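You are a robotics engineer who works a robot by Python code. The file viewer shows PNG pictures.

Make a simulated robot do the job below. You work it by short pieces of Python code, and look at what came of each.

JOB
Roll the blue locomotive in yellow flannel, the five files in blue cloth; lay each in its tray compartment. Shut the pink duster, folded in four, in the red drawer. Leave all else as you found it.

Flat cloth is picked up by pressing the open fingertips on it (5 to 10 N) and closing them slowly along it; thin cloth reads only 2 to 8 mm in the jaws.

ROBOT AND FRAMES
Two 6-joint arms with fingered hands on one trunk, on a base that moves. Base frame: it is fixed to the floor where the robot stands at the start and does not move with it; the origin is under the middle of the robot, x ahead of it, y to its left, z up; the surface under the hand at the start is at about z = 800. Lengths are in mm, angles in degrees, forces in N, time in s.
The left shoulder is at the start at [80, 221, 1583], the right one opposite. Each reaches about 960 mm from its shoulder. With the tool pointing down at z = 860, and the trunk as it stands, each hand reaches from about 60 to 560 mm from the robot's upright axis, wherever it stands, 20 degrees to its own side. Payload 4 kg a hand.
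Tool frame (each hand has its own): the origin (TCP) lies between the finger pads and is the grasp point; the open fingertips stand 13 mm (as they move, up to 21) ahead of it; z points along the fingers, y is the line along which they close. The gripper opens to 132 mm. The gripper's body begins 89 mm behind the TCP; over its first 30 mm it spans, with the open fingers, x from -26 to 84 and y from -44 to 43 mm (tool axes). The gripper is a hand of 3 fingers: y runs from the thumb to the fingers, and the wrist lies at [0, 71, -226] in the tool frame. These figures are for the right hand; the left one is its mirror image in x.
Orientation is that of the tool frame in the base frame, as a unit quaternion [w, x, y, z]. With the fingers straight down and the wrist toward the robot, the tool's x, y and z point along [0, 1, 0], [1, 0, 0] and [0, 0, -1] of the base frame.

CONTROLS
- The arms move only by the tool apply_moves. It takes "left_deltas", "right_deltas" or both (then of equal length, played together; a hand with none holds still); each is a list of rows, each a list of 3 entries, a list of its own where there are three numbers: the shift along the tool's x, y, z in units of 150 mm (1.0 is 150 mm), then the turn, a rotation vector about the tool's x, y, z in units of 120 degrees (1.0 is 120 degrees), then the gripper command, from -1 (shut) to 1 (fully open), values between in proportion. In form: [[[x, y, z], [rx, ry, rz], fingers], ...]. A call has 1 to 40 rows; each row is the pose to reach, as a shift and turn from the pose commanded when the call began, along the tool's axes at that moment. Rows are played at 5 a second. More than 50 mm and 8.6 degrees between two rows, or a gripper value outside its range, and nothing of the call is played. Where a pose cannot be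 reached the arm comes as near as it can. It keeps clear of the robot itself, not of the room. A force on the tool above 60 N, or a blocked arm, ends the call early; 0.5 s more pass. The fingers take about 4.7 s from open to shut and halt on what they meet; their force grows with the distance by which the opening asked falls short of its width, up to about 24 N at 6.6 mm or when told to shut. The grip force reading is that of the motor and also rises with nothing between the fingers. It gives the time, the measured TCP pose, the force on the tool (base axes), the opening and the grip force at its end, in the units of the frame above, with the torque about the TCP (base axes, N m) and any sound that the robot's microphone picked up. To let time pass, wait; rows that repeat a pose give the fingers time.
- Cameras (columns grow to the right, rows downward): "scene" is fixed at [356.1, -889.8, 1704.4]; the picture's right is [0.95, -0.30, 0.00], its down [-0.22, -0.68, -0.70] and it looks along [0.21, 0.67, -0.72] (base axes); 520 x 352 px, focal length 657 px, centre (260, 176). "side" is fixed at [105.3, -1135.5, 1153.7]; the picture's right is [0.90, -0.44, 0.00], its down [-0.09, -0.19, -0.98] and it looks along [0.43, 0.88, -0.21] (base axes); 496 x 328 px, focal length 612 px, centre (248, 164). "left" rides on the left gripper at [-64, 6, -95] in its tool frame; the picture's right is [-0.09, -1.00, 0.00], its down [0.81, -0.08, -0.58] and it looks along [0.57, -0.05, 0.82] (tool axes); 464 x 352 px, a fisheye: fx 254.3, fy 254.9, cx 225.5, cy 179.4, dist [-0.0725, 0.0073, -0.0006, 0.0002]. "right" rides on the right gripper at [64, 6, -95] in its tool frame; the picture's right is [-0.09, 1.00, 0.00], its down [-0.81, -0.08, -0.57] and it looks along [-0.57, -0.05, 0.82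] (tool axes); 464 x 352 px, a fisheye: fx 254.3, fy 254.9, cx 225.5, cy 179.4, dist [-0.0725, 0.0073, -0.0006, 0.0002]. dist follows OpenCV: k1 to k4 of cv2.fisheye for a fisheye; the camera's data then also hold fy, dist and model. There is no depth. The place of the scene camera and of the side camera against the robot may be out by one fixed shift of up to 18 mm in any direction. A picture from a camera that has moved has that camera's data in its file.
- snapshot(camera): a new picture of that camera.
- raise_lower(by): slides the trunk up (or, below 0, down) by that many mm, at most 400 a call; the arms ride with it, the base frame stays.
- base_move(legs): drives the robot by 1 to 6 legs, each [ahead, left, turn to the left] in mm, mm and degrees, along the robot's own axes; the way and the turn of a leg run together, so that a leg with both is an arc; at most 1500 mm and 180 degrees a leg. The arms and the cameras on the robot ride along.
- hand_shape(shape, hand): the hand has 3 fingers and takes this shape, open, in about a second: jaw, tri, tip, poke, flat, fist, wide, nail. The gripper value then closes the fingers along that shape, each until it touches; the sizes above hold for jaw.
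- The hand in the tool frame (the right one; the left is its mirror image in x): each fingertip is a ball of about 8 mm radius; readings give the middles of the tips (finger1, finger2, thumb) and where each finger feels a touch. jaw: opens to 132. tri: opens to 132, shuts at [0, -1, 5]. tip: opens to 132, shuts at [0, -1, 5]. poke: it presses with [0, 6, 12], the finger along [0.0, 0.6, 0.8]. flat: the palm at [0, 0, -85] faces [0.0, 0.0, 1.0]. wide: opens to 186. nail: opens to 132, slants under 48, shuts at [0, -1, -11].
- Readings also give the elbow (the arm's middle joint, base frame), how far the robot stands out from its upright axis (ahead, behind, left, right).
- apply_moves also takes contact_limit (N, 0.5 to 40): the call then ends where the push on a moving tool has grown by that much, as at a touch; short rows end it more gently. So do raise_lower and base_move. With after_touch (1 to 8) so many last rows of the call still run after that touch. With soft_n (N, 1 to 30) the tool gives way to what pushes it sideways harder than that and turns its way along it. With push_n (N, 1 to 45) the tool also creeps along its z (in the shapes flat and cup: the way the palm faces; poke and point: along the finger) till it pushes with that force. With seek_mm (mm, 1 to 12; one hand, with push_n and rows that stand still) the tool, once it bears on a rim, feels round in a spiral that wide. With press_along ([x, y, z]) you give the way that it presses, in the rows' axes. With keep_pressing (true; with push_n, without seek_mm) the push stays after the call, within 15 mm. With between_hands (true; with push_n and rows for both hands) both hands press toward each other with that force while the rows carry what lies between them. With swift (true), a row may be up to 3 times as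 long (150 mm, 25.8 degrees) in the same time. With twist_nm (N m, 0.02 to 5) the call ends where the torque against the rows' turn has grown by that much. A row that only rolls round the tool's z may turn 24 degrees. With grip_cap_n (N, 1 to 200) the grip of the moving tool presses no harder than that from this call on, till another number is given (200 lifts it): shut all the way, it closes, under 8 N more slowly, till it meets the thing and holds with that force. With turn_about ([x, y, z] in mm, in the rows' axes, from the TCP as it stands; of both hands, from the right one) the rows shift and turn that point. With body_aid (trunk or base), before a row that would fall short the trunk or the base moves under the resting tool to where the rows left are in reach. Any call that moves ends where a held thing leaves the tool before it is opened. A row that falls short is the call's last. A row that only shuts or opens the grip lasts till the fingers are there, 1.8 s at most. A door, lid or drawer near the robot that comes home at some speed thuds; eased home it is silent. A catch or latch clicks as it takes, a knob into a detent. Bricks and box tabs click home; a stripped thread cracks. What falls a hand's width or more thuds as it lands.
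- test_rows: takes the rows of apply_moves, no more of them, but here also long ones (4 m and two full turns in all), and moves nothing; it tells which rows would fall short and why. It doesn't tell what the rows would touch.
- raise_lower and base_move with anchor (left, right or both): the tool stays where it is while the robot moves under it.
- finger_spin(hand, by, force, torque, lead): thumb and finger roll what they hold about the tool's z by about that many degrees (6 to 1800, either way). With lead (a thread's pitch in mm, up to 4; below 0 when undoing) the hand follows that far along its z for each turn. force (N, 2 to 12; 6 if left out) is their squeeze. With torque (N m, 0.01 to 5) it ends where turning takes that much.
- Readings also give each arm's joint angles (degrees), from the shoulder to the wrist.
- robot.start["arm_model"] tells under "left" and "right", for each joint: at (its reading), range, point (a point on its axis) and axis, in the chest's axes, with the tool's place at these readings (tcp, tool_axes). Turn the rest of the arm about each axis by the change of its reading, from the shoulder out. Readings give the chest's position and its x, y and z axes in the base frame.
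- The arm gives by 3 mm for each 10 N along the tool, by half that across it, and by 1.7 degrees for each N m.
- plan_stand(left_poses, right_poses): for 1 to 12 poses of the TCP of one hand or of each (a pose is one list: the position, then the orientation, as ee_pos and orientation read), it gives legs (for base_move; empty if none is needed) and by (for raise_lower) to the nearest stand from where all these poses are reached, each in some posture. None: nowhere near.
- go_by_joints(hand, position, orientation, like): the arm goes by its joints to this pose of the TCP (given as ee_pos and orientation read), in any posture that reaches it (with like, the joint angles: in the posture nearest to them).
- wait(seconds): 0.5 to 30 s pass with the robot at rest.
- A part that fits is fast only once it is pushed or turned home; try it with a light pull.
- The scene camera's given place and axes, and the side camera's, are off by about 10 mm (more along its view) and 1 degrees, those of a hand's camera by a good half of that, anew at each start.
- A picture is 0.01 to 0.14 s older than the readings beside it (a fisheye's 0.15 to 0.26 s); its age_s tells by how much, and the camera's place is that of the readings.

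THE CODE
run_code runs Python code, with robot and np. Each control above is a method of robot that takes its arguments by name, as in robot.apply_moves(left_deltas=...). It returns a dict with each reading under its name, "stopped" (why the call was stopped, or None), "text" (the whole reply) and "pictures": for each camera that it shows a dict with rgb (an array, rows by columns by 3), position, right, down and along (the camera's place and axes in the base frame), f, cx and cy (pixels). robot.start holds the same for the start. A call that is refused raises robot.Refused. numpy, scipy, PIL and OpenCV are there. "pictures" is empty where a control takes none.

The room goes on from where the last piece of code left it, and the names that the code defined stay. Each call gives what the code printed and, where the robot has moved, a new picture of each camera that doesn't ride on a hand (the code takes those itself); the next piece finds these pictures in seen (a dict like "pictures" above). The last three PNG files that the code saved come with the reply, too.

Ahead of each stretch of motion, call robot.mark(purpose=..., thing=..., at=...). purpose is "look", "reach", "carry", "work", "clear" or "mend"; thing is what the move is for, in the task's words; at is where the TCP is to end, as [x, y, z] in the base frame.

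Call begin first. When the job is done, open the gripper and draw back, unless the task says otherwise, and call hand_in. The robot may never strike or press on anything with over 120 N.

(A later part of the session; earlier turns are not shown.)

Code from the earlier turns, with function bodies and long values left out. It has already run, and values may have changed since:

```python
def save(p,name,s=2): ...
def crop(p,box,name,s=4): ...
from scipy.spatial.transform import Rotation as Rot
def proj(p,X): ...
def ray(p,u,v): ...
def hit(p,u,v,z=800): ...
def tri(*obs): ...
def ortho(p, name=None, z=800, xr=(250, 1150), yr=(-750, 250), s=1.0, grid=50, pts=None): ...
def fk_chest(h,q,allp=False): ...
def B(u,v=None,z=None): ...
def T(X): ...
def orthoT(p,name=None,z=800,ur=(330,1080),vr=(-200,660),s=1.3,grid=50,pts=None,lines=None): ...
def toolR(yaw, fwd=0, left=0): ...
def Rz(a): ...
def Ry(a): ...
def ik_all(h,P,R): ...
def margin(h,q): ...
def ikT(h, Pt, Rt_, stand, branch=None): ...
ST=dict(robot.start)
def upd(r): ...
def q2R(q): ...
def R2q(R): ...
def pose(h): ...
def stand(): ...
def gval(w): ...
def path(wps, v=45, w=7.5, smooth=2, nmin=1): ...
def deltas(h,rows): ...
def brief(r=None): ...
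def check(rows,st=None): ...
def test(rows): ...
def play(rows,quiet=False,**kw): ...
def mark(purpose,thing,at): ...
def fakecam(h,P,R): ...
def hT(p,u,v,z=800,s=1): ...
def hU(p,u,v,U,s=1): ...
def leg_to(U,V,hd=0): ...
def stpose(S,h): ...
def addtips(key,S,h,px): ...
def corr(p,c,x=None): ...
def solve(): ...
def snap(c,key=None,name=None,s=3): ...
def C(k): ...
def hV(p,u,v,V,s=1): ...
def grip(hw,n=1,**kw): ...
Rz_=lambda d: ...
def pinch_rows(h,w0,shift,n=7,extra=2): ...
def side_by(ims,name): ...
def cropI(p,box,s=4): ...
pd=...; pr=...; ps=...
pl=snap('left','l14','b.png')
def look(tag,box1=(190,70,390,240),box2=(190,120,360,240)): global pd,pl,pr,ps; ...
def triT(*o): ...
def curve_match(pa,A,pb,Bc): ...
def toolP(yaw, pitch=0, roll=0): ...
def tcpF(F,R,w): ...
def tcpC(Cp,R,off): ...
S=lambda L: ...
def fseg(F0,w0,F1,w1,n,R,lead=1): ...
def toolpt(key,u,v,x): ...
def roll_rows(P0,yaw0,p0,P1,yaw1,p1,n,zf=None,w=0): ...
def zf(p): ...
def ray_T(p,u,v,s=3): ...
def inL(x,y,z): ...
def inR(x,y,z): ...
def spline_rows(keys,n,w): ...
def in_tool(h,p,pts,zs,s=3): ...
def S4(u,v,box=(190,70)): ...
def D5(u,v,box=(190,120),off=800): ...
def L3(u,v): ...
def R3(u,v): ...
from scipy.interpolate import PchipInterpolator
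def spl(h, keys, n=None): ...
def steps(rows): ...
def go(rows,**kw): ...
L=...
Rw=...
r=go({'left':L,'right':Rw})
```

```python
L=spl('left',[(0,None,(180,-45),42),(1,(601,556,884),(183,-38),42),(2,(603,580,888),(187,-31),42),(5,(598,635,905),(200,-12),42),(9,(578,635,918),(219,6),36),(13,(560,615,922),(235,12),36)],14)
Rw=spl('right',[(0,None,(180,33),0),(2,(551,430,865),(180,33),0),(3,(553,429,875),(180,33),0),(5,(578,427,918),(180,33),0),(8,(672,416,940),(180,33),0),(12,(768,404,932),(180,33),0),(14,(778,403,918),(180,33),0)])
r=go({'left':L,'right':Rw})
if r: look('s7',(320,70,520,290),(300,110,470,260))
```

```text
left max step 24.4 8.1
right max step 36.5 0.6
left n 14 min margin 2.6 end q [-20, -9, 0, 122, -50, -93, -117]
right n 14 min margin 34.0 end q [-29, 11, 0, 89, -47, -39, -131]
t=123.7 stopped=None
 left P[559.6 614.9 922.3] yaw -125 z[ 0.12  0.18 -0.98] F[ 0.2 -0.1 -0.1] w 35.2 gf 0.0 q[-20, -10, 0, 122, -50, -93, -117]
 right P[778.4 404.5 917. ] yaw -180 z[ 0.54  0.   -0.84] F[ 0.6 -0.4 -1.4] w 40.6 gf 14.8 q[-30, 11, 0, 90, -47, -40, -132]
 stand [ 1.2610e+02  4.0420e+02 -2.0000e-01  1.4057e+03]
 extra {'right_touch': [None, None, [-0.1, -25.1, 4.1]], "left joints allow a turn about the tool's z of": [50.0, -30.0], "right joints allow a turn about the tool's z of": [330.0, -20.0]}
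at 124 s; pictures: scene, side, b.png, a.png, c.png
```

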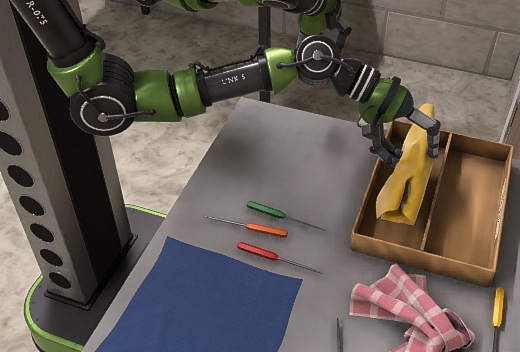

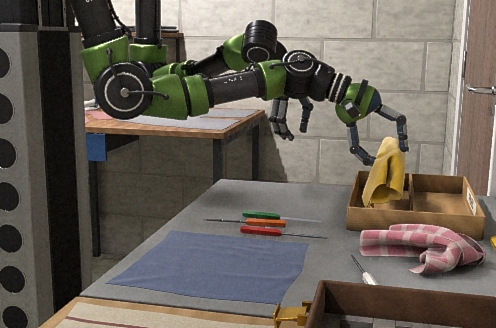

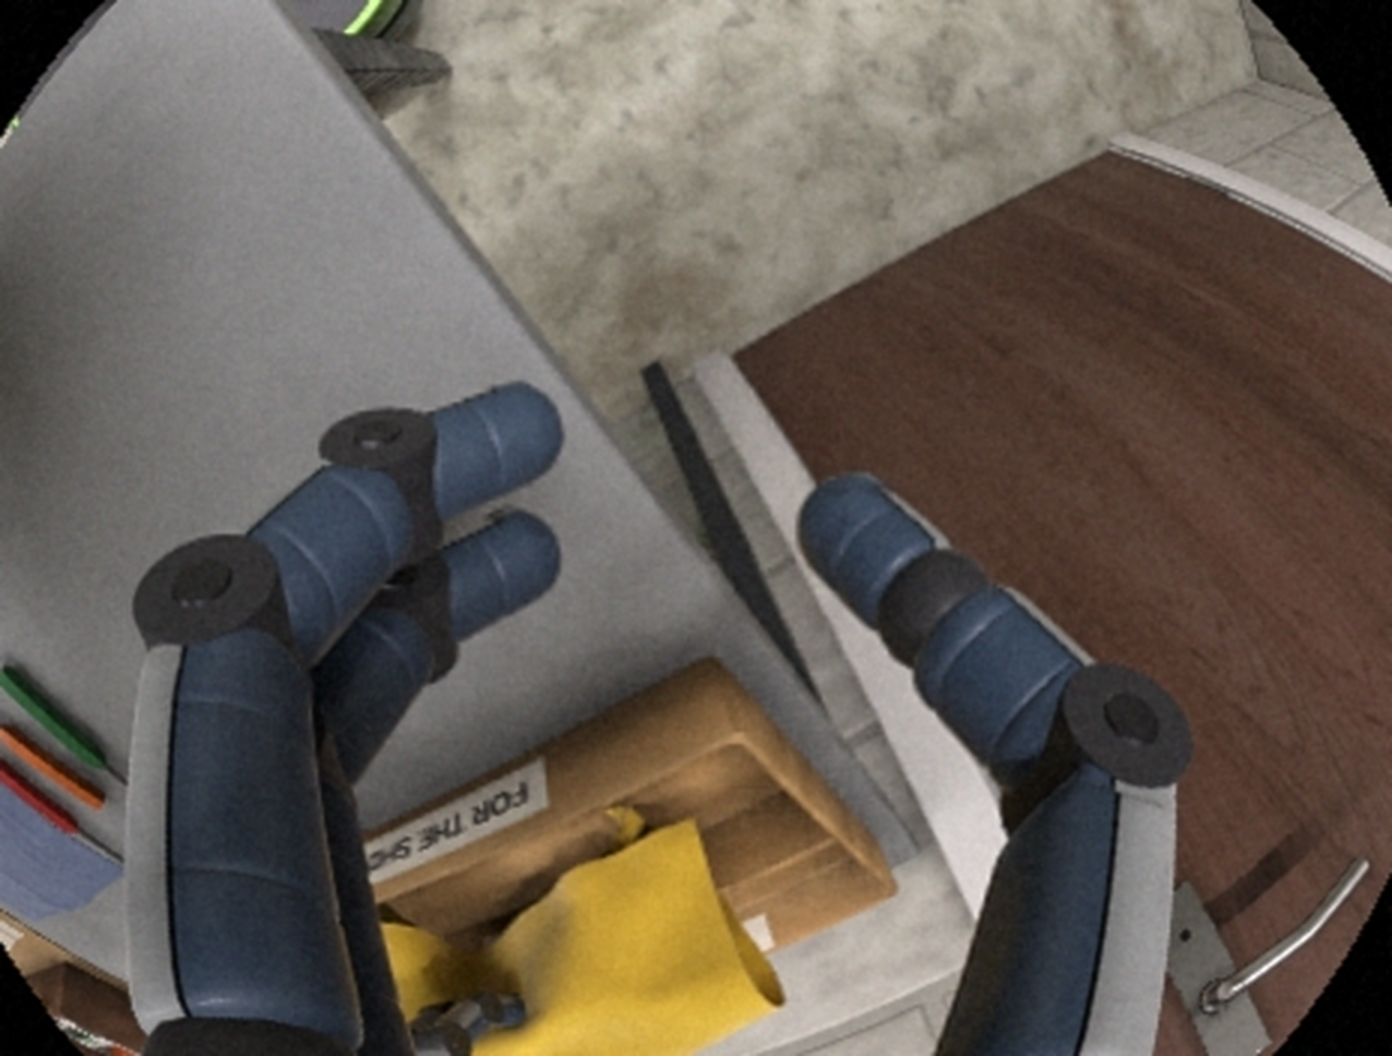

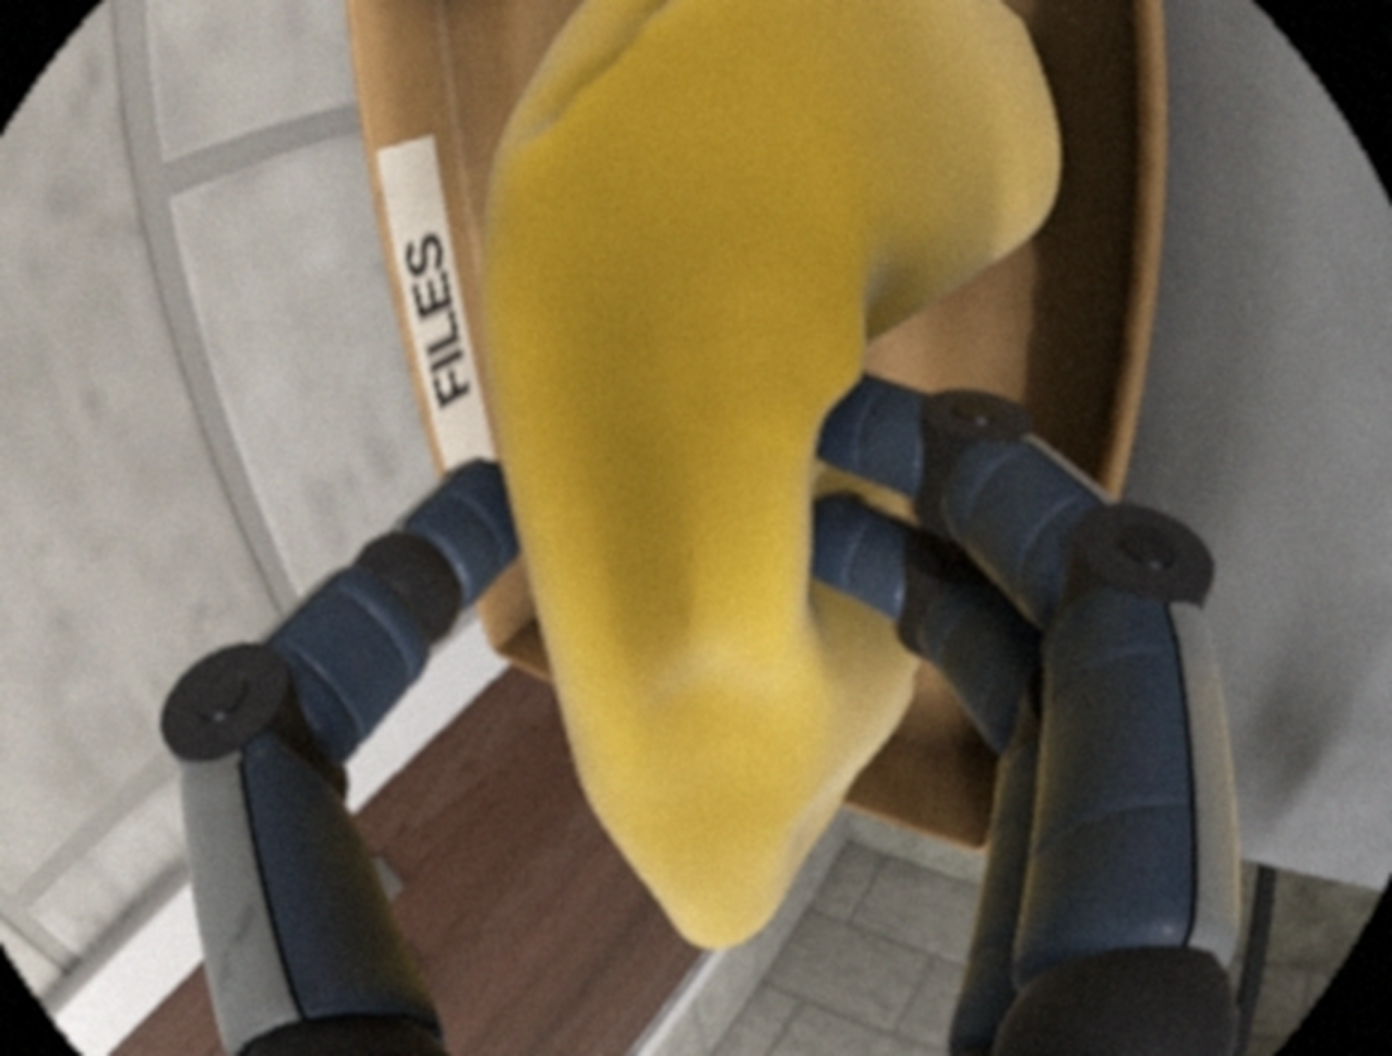

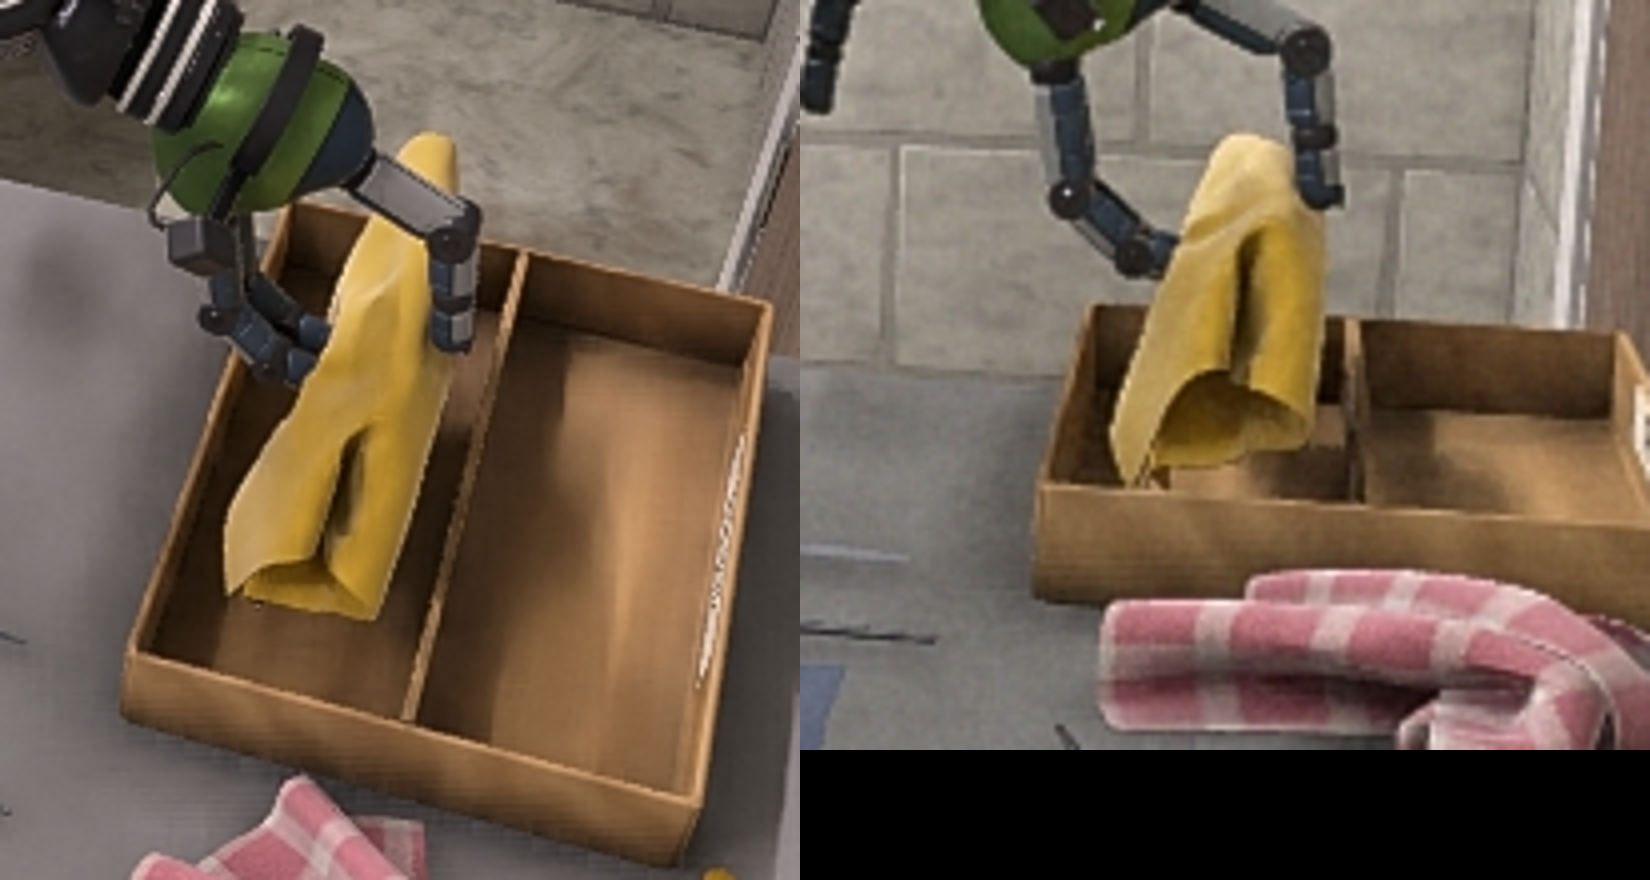

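```python
b1=(320,70); b2=(300,110)
print('tail R corner',triT(S4(232,597,b1),D5(1127,487,b2)))
print('tail R bulge',triT(S4(225,520,b1),D5(1110,432,b2),R3(1058,190)))
print('A far corner',triT(S4(377,618,b1),D5(1305,446,b2)))
print('A end',triT(S4(250,603,b1),D5(1160,480,b2)))
print('top R end',triT(S4(320,558,b1),D5(1228,372,b2)))
print('left top',triT(S4(430,133,b1),L3(780,1003),R3(718,948)))
print('left tail corner',triT(L3(693,820),R3(912,690)))
for u,v in [(693,820),(640,845),(565,878),(510,925),(475,945),(440,938),(385,922),(625,808)]:
    print((u,v),[hT(pl,u,v,z,3).tolist() for z in (855,870,885)])
for u,v in [(1050,220),(960,280),(870,340),(912,690),(915,650),(880,490)]:
    print((u,v),[hT(pr,u,v,z,3).tolist() for z in (850,865,880)])
side_by([cropI(ps,(365,140,445,235),9),cropI(pd,(350,130,420,215),10)],'c.png')
cropI(pl,(110,250,290,352),7).save('b.png')
```

```text
tail R corner (array([745.4, 320.9, 829.3]), array([1.3, 1.3]))
tail R bulge (array([734.6, 360.2, 838. ]), array([3.1, 1.9, 1.7]))
A far corner (array([808.1, 309. , 852.8]), array([0.4, 0.4]))
A end (array([755.9, 315.4, 834.6]), array([0.5, 0.5]))
top R end (array([779.9, 310.1, 878.6]), array([0.9, 0.9]))
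left top (array([774.8, 537.8, 930.1]), array([1.5, 1.6, 1.8]))
left tail corner (array([762.6, 524.3, 832.8]), array([6., 6.]))
(693, 820) [[737.9, 538.1, 855.0], [714.7, 547.1, 870.0], [691.5, 556.0, 885.0]]
(640, 845) [[738.6, 512.6, 855.0], [715.3, 524.0, 870.0], [692.1, 535.4, 885.0]]
(565, 878) [[739.6, 473.6, 855.0], [716.2, 488.7, 870.0], [692.9, 503.8, 885.0]]
(510, 925) [[761.6, 423.8, 855.0], [736.2, 443.6, 870.0], [710.7, 463.5, 885.0]]
(475, 945) [[769.6, 393.3, 855.0], [743.4, 416.0, 870.0], [717.2, 438.8, 885.0]]
(440, 938) [[751.7, 385.8, 855.0], [727.2, 409.2, 870.0], [702.7, 432.6, 885.0]]
(385, 922) [[721.6, 377.5, 855.0], [700.0, 401.7, 870.0], [678.3, 425.9, 885.0]]
(625, 808) [[710.2, 523.6, 855.0], [689.7, 533.9, 870.0], [669.1, 544.3, 885.0]]
(1050, 220) [[735.2, 366.7, 850.0], [733.7, 364.0, 865.0], [732.3, 361.4, 880.0]]
(960, 280) [[753.3, 382.5, 850.0], [750.0, 378.3, 865.0], [746.8, 374.0, 880.0]]
(870, 340) [[773.0, 399.4, 850.0], [767.7, 393.4, 865.0], [762.4, 387.4, 880.0]]
(912, 690) [[754.3, 498.7, 850.0], [750.9, 482.6, 865.0], [747.5, 466.5, 880.0]]
(915, 650) [[755.4, 483.3, 850.0], [751.9, 468.8, 865.0], [748.4, 454.2, 880.0]]
(880, 490) [[769.3, 436.7, 850.0], [764.4, 426.9, 865.0], [759.5, 417.1, 880.0]]
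at 124 s; pictures: c.png, b.png
```

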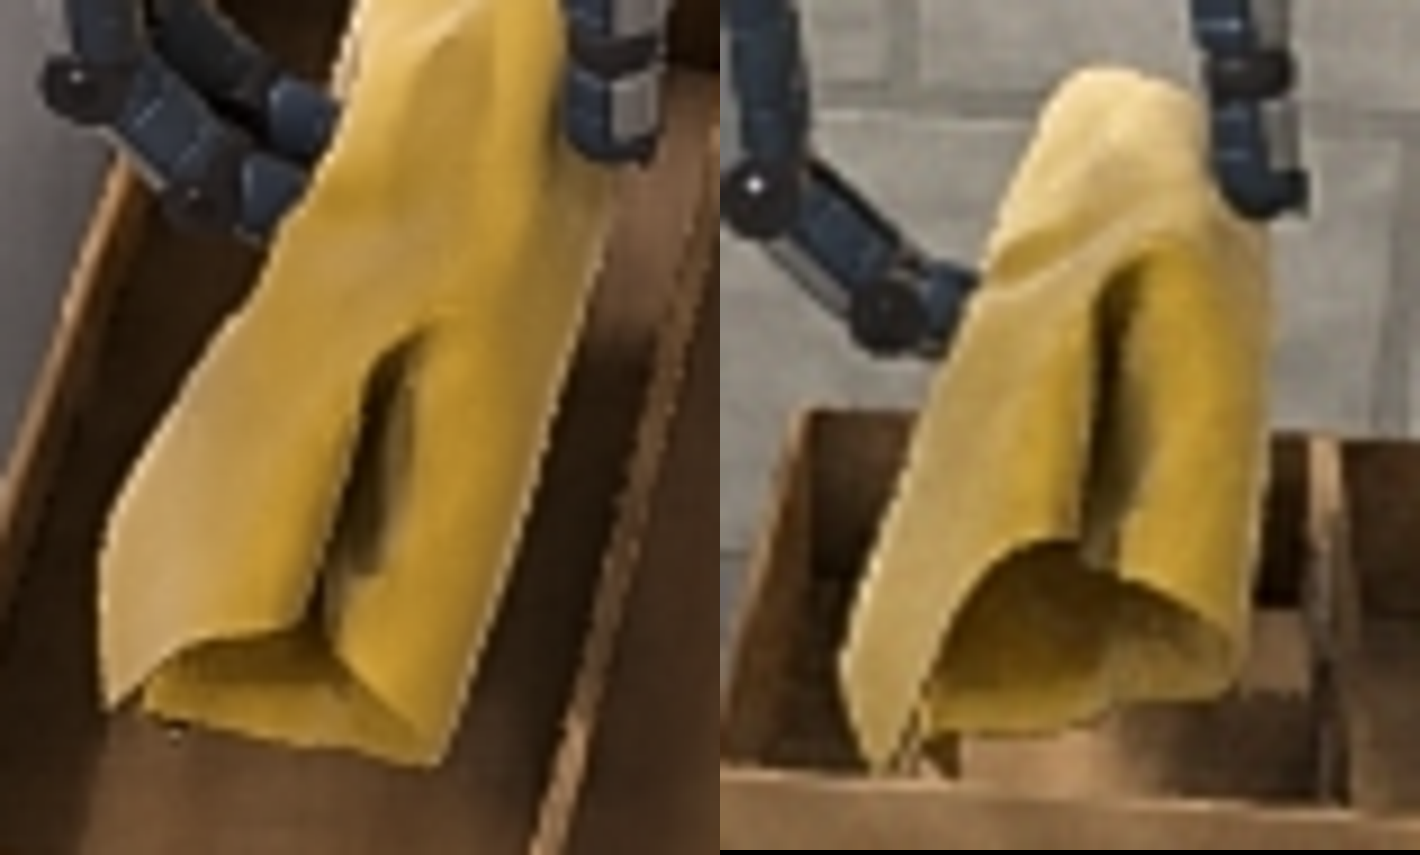

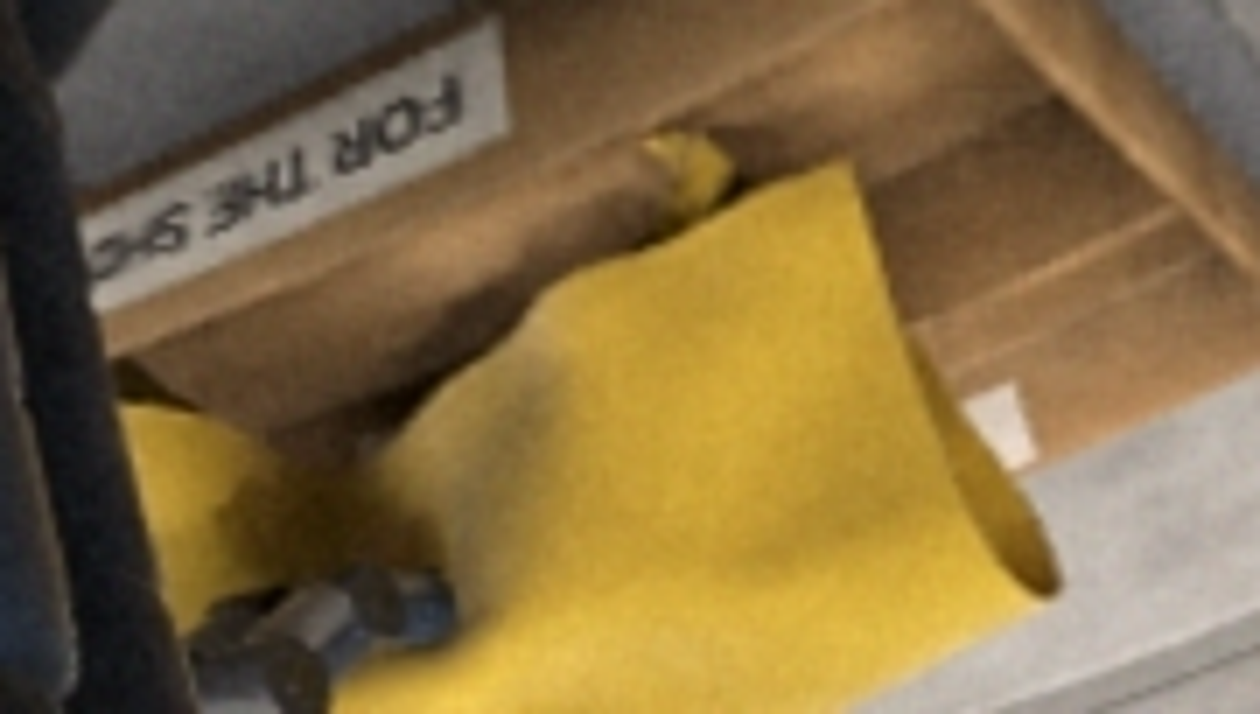

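```python
def knk(y):  # knuckle (y,z) for a tip at |y|
    w=2*(abs(y)-8.3); return np.array([np.sign(y)*np.interp(w,[0,20,34,69,132],[41,47,50,58,66]),np.interp(w,[0,20,34,69,132],[-42,-44,-45,-49,-55])])
def hand_pts(P,R,yf,yt,n=9):
    out=[]
    for x,y in [(12,yf),(-12,yf),(0,yt)]:
        k=knk(y)
        for f in np.linspace(0,1,n): out.append((P+R@np.array([x,y*(1-f)+k[0]*f,5*(1-f)+k[1]*f]),8+3*f))
        for f in np.linspace(0,1,5)[1:]: out.append((P+R@np.array([x,k[0]*(1-f)+np.sign(y)*28*f,k[1]*(1-f)-100*f]),11.5))
    out.append((P+R@np.array([0,8,-125]),46))
    return out
def box_d(p,lo,hi): return np.linalg.norm(np.maximum(0,np.maximum(np.array(lo)-p,p-np.array(hi))))
TRAY={'near':((713,262,800),(717.5,573,844.5)),'div':((827.5,262,800),(832.5,573,844.5)),'far':((942,262,800),(947,573,844.5)),'rgt':((713,262,800),(947,266.5,844.5)),'lft':((713,569,800),(947,573,844.5))}
def clear(P,R,yf,yt,boxes):
    hp=hand_pts(P,R,yf,yt); return {k:round(min(box_d(p,*b)-r for p,r in hp),1) for k,b in boxes.items()}
Rw=spl('right',[(0,None,(180,33),0),(2,(806,403,913),(180,35),0),(3,(811,403,904),(180,35),0),(4,(809,403,895),(180,35),0),(6,(797,403,885),(180,33),0),(8,(785,403,872),(180,28),0),(10,(777,403,858),(180,19),0),(12,(772,403,847),(180,9),0),(14,(770.5,403,840),(180,2),0)])
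for P,R,_ in Rw: print(P.round(),clear(P,R,25,-34,{k:TRAY[k] for k in ('near','div')}))
for z in (835,830,826):
    print(z,clear(np.array([770,403,z]),toolP(180,0),25,-34,TRAY),clear(np.array([771,403,z]),toolP(180,0),32,-36,TRAY))
```

```text
[795. 403. 916.] {'near': np.float64(66.2), 'div': np.float64(64.9)}
[806. 403. 913.] {'near': np.float64(67.7), 'div': np.float64(55.5)}
[811. 403. 904.] {'near': np.float64(61.7), 'div': np.float64(45.4)}
[809. 403. 895.] {'near': np.float64(52.8), 'div': np.float64(40.3)}
[804. 403. 890.] {'near': np.float64(46.4), 'div': np.float64(41.5)}
[797. 403. 885.] {'near': np.float64(40.4), 'div': np.float64(45.8)}
[791. 403. 879.] {'near': np.float64(33.8), 'div': np.float64(39.7)}
[785. 403. 872.] {'near': np.float64(27.2), 'div': np.float64(32.3)}
[781. 403. 865.] {'near': np.float64(21.8), 'div': np.float64(24.6)}
[777. 403. 858.] {'near': np.float64(17.3), 'div': np.float64(18.0)}
[774. 403. 852.] {'near': np.float64(14.2), 'div': np.float64(14.1)}
[772. 403. 847.] {'near': np.float64(12.2), 'div': np.float64(13.3)}
[771. 403. 843.] {'near': np.float64(11.1), 'div': np.float64(12.2)}
[771. 403. 840.] {'near': np.float64(10.8), 'div': np.float64(10.2)}
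835 {'near': np.float64(8.9), 'div': np.float64(7.6), 'far': np.float64(112.8), 'rgt': np.float64(115.4), 'lft': np.float64(144.9)} {'near': np.float64(5.3), 'div': np.float64(5.3), 'far': np.float64(111.2), 'rgt': np.float64(115.5), 'lft': np.float64(144.9)}
830 {'near': np.float64(6.5), 'div': np.float64(5.5), 'far': np.float64(111.4), 'rgt': np.float64(115.1), 'lft': np.float64(144.6)} {'near': np.float64(3.1), 'div': np.float64(3.4), 'far': np.float64(109.7), 'rgt': np.float64(115.2), 'lft': np.float64(144.6)}
826 {'near': np.float64(4.4), 'div': np.float64(4.2), 'far': np.float64(110.4), 'rgt': np.float64(114.9), 'lft': np.float64(144.3)} {'near': np.float64(1.7), 'div': np.float64(1.9), 'far': np.float64(108.7), 'rgt': np.float64(114.9), 'lft': np.float64(144.4)}
at 124 s; pictures: none, as the robot has not moved
```

```python
r=go({'right':Rw})
if r and not r['stopped']:
    F0=np.array(ST['right_wrist_force'])
    r=play({'right':[(np.array([770.5,403,z]),toolP(180,0),0) for z in (837,834,831,829)]},contact_limit=3.5)
    print(F0,ST['right_wrist_force'])
look('s8',(320,70,520,290),(300,110,470,260))
```

```text
right max step 17.0 5.2
right n 14 min margin 21.9 end q [-24, 25, 0, 68, -20, -55, -150]
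t=127.5 stopped=None
 left P[559.8 615.1 922.2] yaw -125 z[ 0.12  0.17 -0.98] F[-0.1 -0.2  0.1] w 35.2 gf 0.0 q[-20, -10, 0, 123, -50, -93, -117]
 right P[770.8 402.3 839.9] yaw -180 z[ 0.03 -0.01 -1.  ] F[ 0.3  0.1 -1.1] w 40.6 gf 14.2 q[-25, 25, 0, 69, -20, -56, -150]
 stand [ 1.2680e+02  4.0450e+02 -2.0000e-01  1.4057e+03]
 extra {'right_touch': [None, None, [0.2, -25.2, 4.6]], "right joints allow a turn about the tool's z of": [90.0, -10.0]}
t=129.1 stopped=stopped in row 4 (right hand): the force on the tool changed by as much as was asked; the commanded pose now lies on the row's line, as far along as the tool got
 left P[559.6 614.9 922.3] yaw -125 z[ 0.12  0.18 -0.98] F[-0.1 -0.3  0.2] w 35.2 gf 0.0 q[-20, -10, 0, 123, -50, -93, -117]
 right P[770.8 403.  833. ] yaw -180 z[ 0.01  0.   -1.  ] F[ 0.  -0.4  0.8] w 41.0 gf 14.9 q[-24, 26, 0, 66, -18, -56, -151]
 stand [ 1.2630e+02  4.0430e+02 -2.0000e-01  1.4057e+03]
 extra {"right joints allow a turn about the tool's z of": [80.0, -10.0], 'stopped in row 4 (right hand)': "the force on the tool changed by as much as was asked; the commanded pose now lies on the row's line, as far along as the tool got"}
[ 0.3 -0.1 -1.1] [-0.2, -0.3, 0.8]
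at 129 s; pictures: scene, side, b.png, a.png, c.png
```

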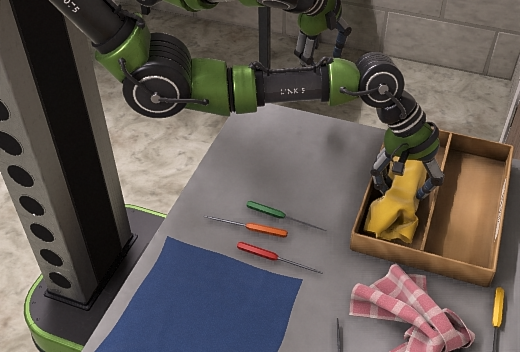

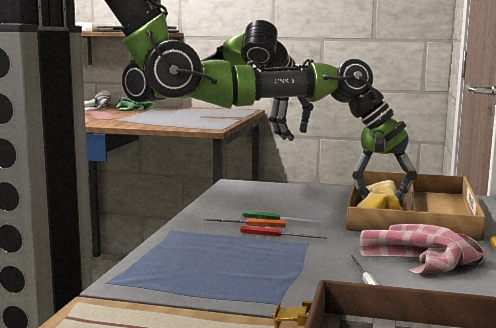

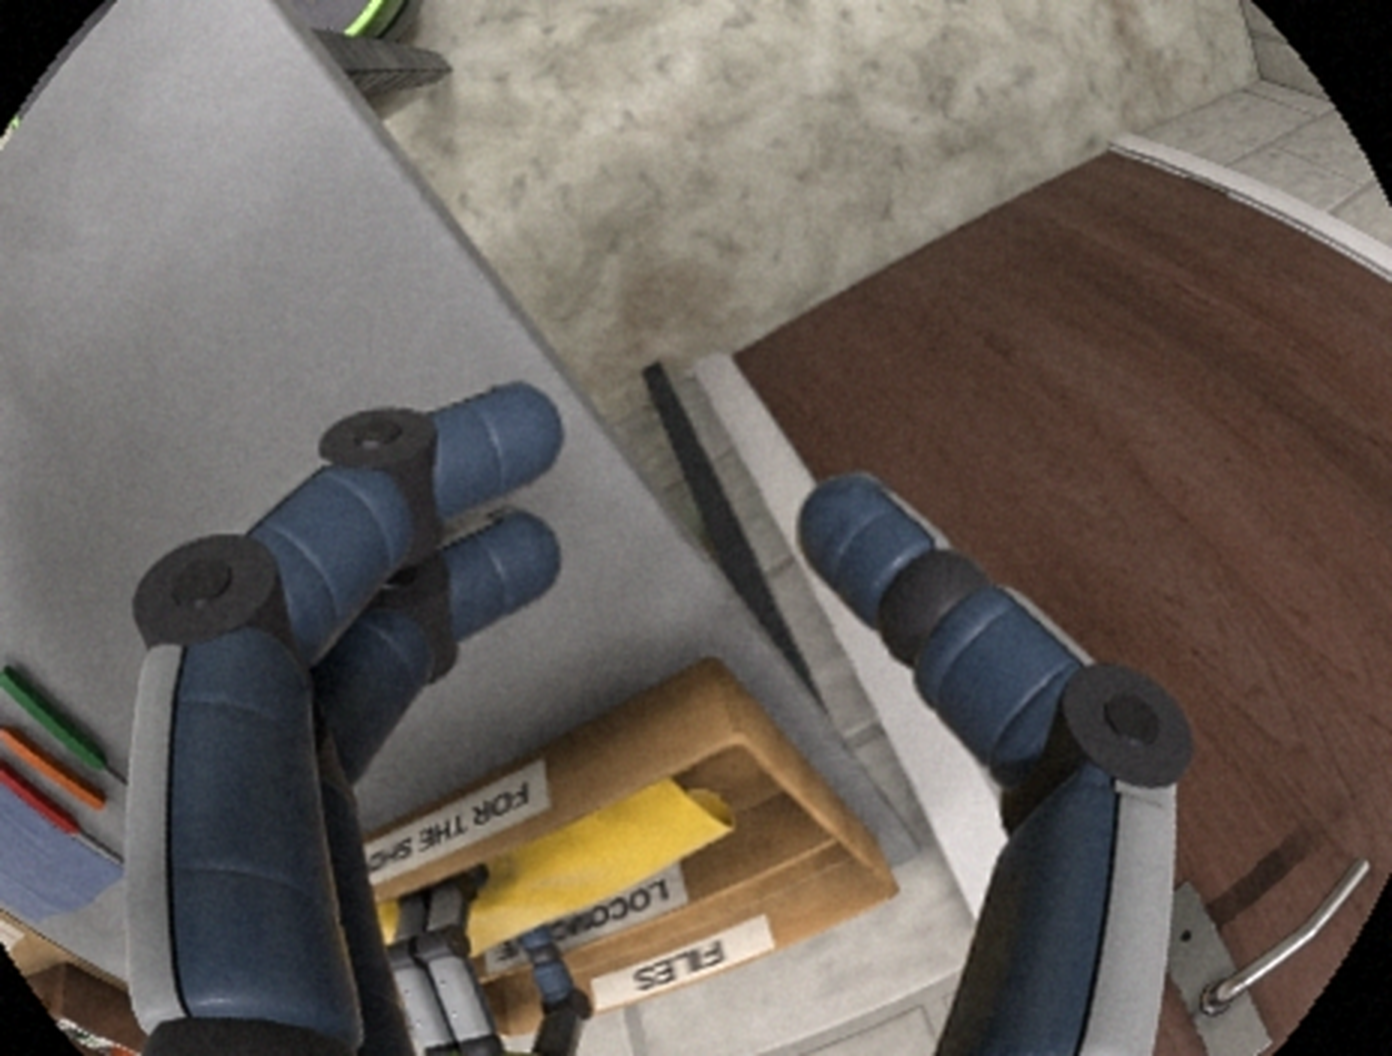

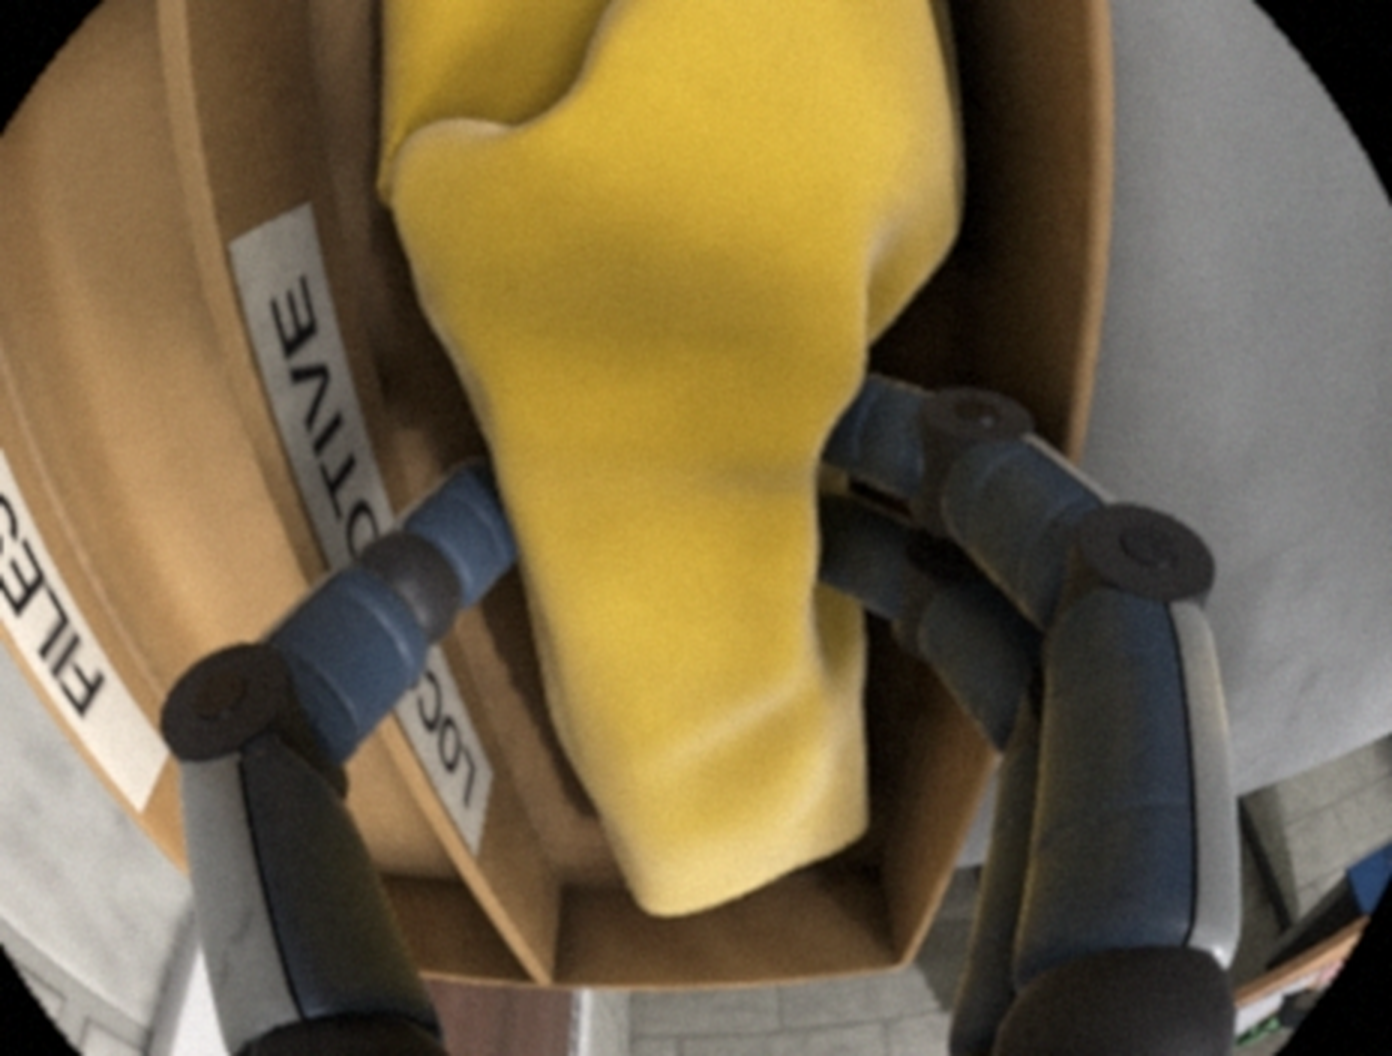

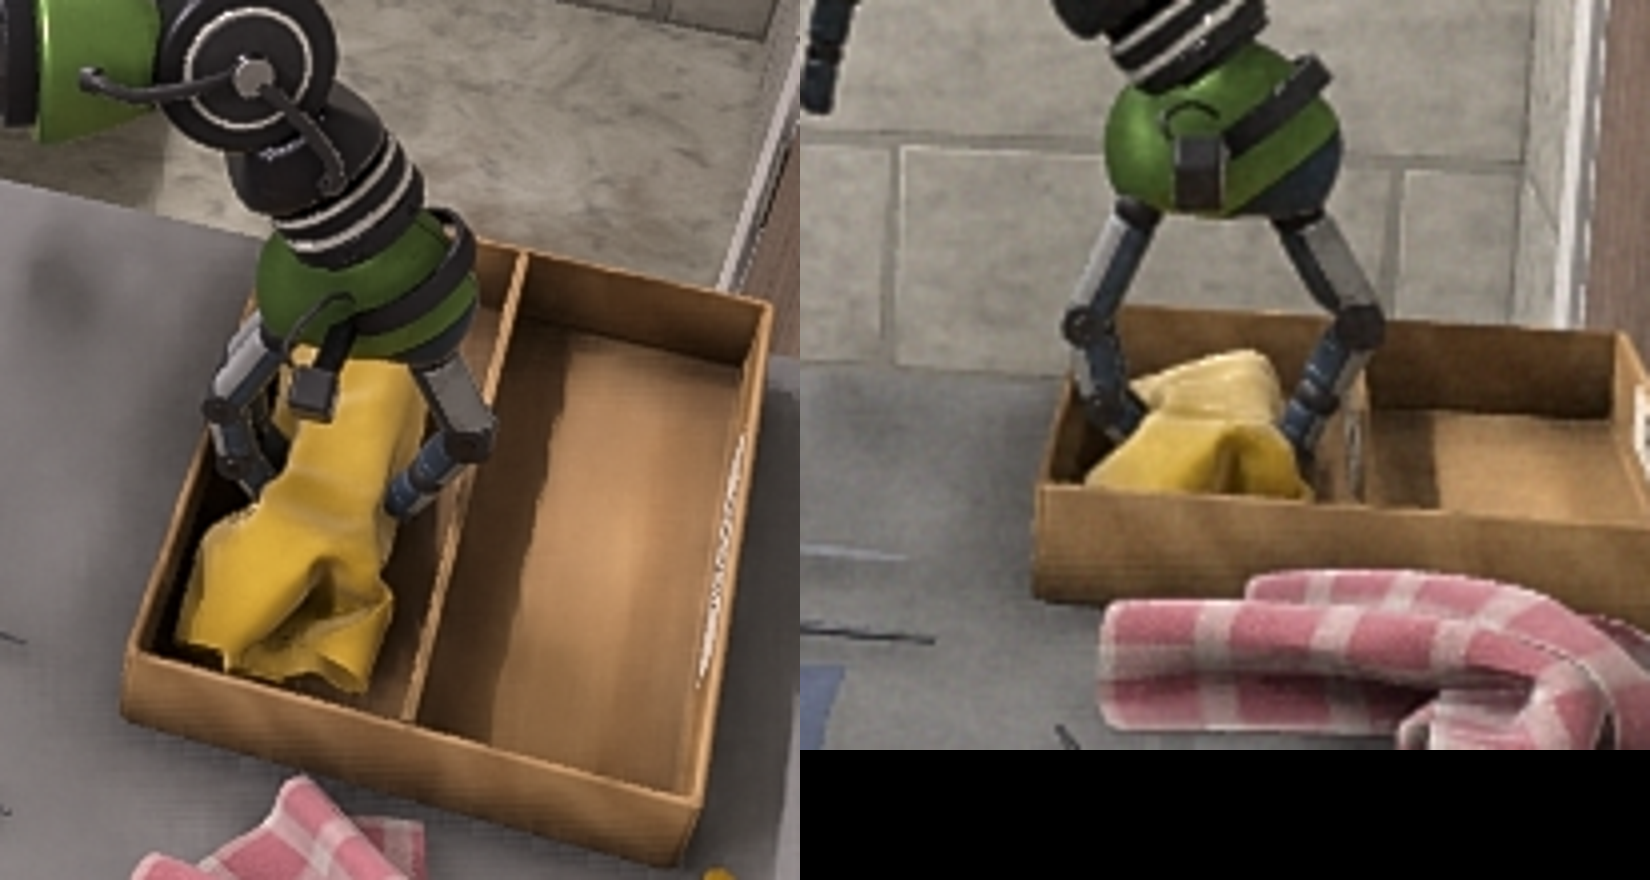

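```python
R0=toolP(180,0)
mark('clear','locomotive rolled in yellow flannel',(775,403,885))
rows={'right':[(np.array([772.5,403,833.]),R0,54)]*2+spl('right',[(0,(772.5,403,833),(180,0),54),(1,(772.5,403,841),(180,0),54),(2,(772.5,403,858),(180,0),54),(3,(774,400,880),(180,2),54)])}
r=go(rows)
mark('reach','yellow file',(925,228,895))
Rw=spl('right',[(0,None,(180,2),54),(2,(795,375,905),(180,11),54),(5,(860,290,915),(180,24),30),(8,(920,230,897),(180,32),30)])
r=go({'right':Rw})
look('s9',(320,90,520,330),(330,130,496,280))
```

```text
right max step 22.3 2.0
right n 5 min margin 18.9 end q [-24, 25, 0, 74, -18, -61, -153]
t=130.6 stopped=None
 left P[559.3 615.  922.4] yaw -125 z[ 0.12  0.18 -0.98] F[-0.3 -0.4  0. ] w 35.2 gf 0.1 q[-20, -10, 0, 123, -50, -93, -117]
 right P[772.7 399.3 879.2] yaw 180 z[ 0.03  0.   -1.  ] F[ 0.3 -0.  -0.1] w 53.4 gf 0.0 q[-24, 25, 0, 75, -18, -62, -153]
 stand [ 1.2600e+02  4.0420e+02 -2.0000e-01  1.4057e+03]
 extra {"right joints allow a turn about the tool's z of": [110.0, -10.0]}
right max step 39.9 4.6
right n 8 min margin 7.5 end q [-5, 26, 0, 64, -15, -19, -164]
t=133.0 stopped=None
 left P[559.2 614.7 922.5] yaw -125 z[ 0.12  0.18 -0.98] F[-0.1 -0.5  0.2] w 35.2 gf 0.0 q[-20, -10, 0, 123, -50, -93, -117]
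 right P[921.1 231.  897.3] yaw -180 z[ 0.53  0.01 -0.85] F[ 0.9 -0.6  0.5] w 28.2 gf 0.0 q[-5, 26, 0, 65, -13, -20, -166]
 stand [ 1.2620e+02  4.0380e+02 -2.0000e-01  1.4057e+03]
 extra {"right joints allow a turn about the tool's z of": [0.0, 0.0]}
at 133 s; pictures: scene, side, b.png, a.png, c.png
```

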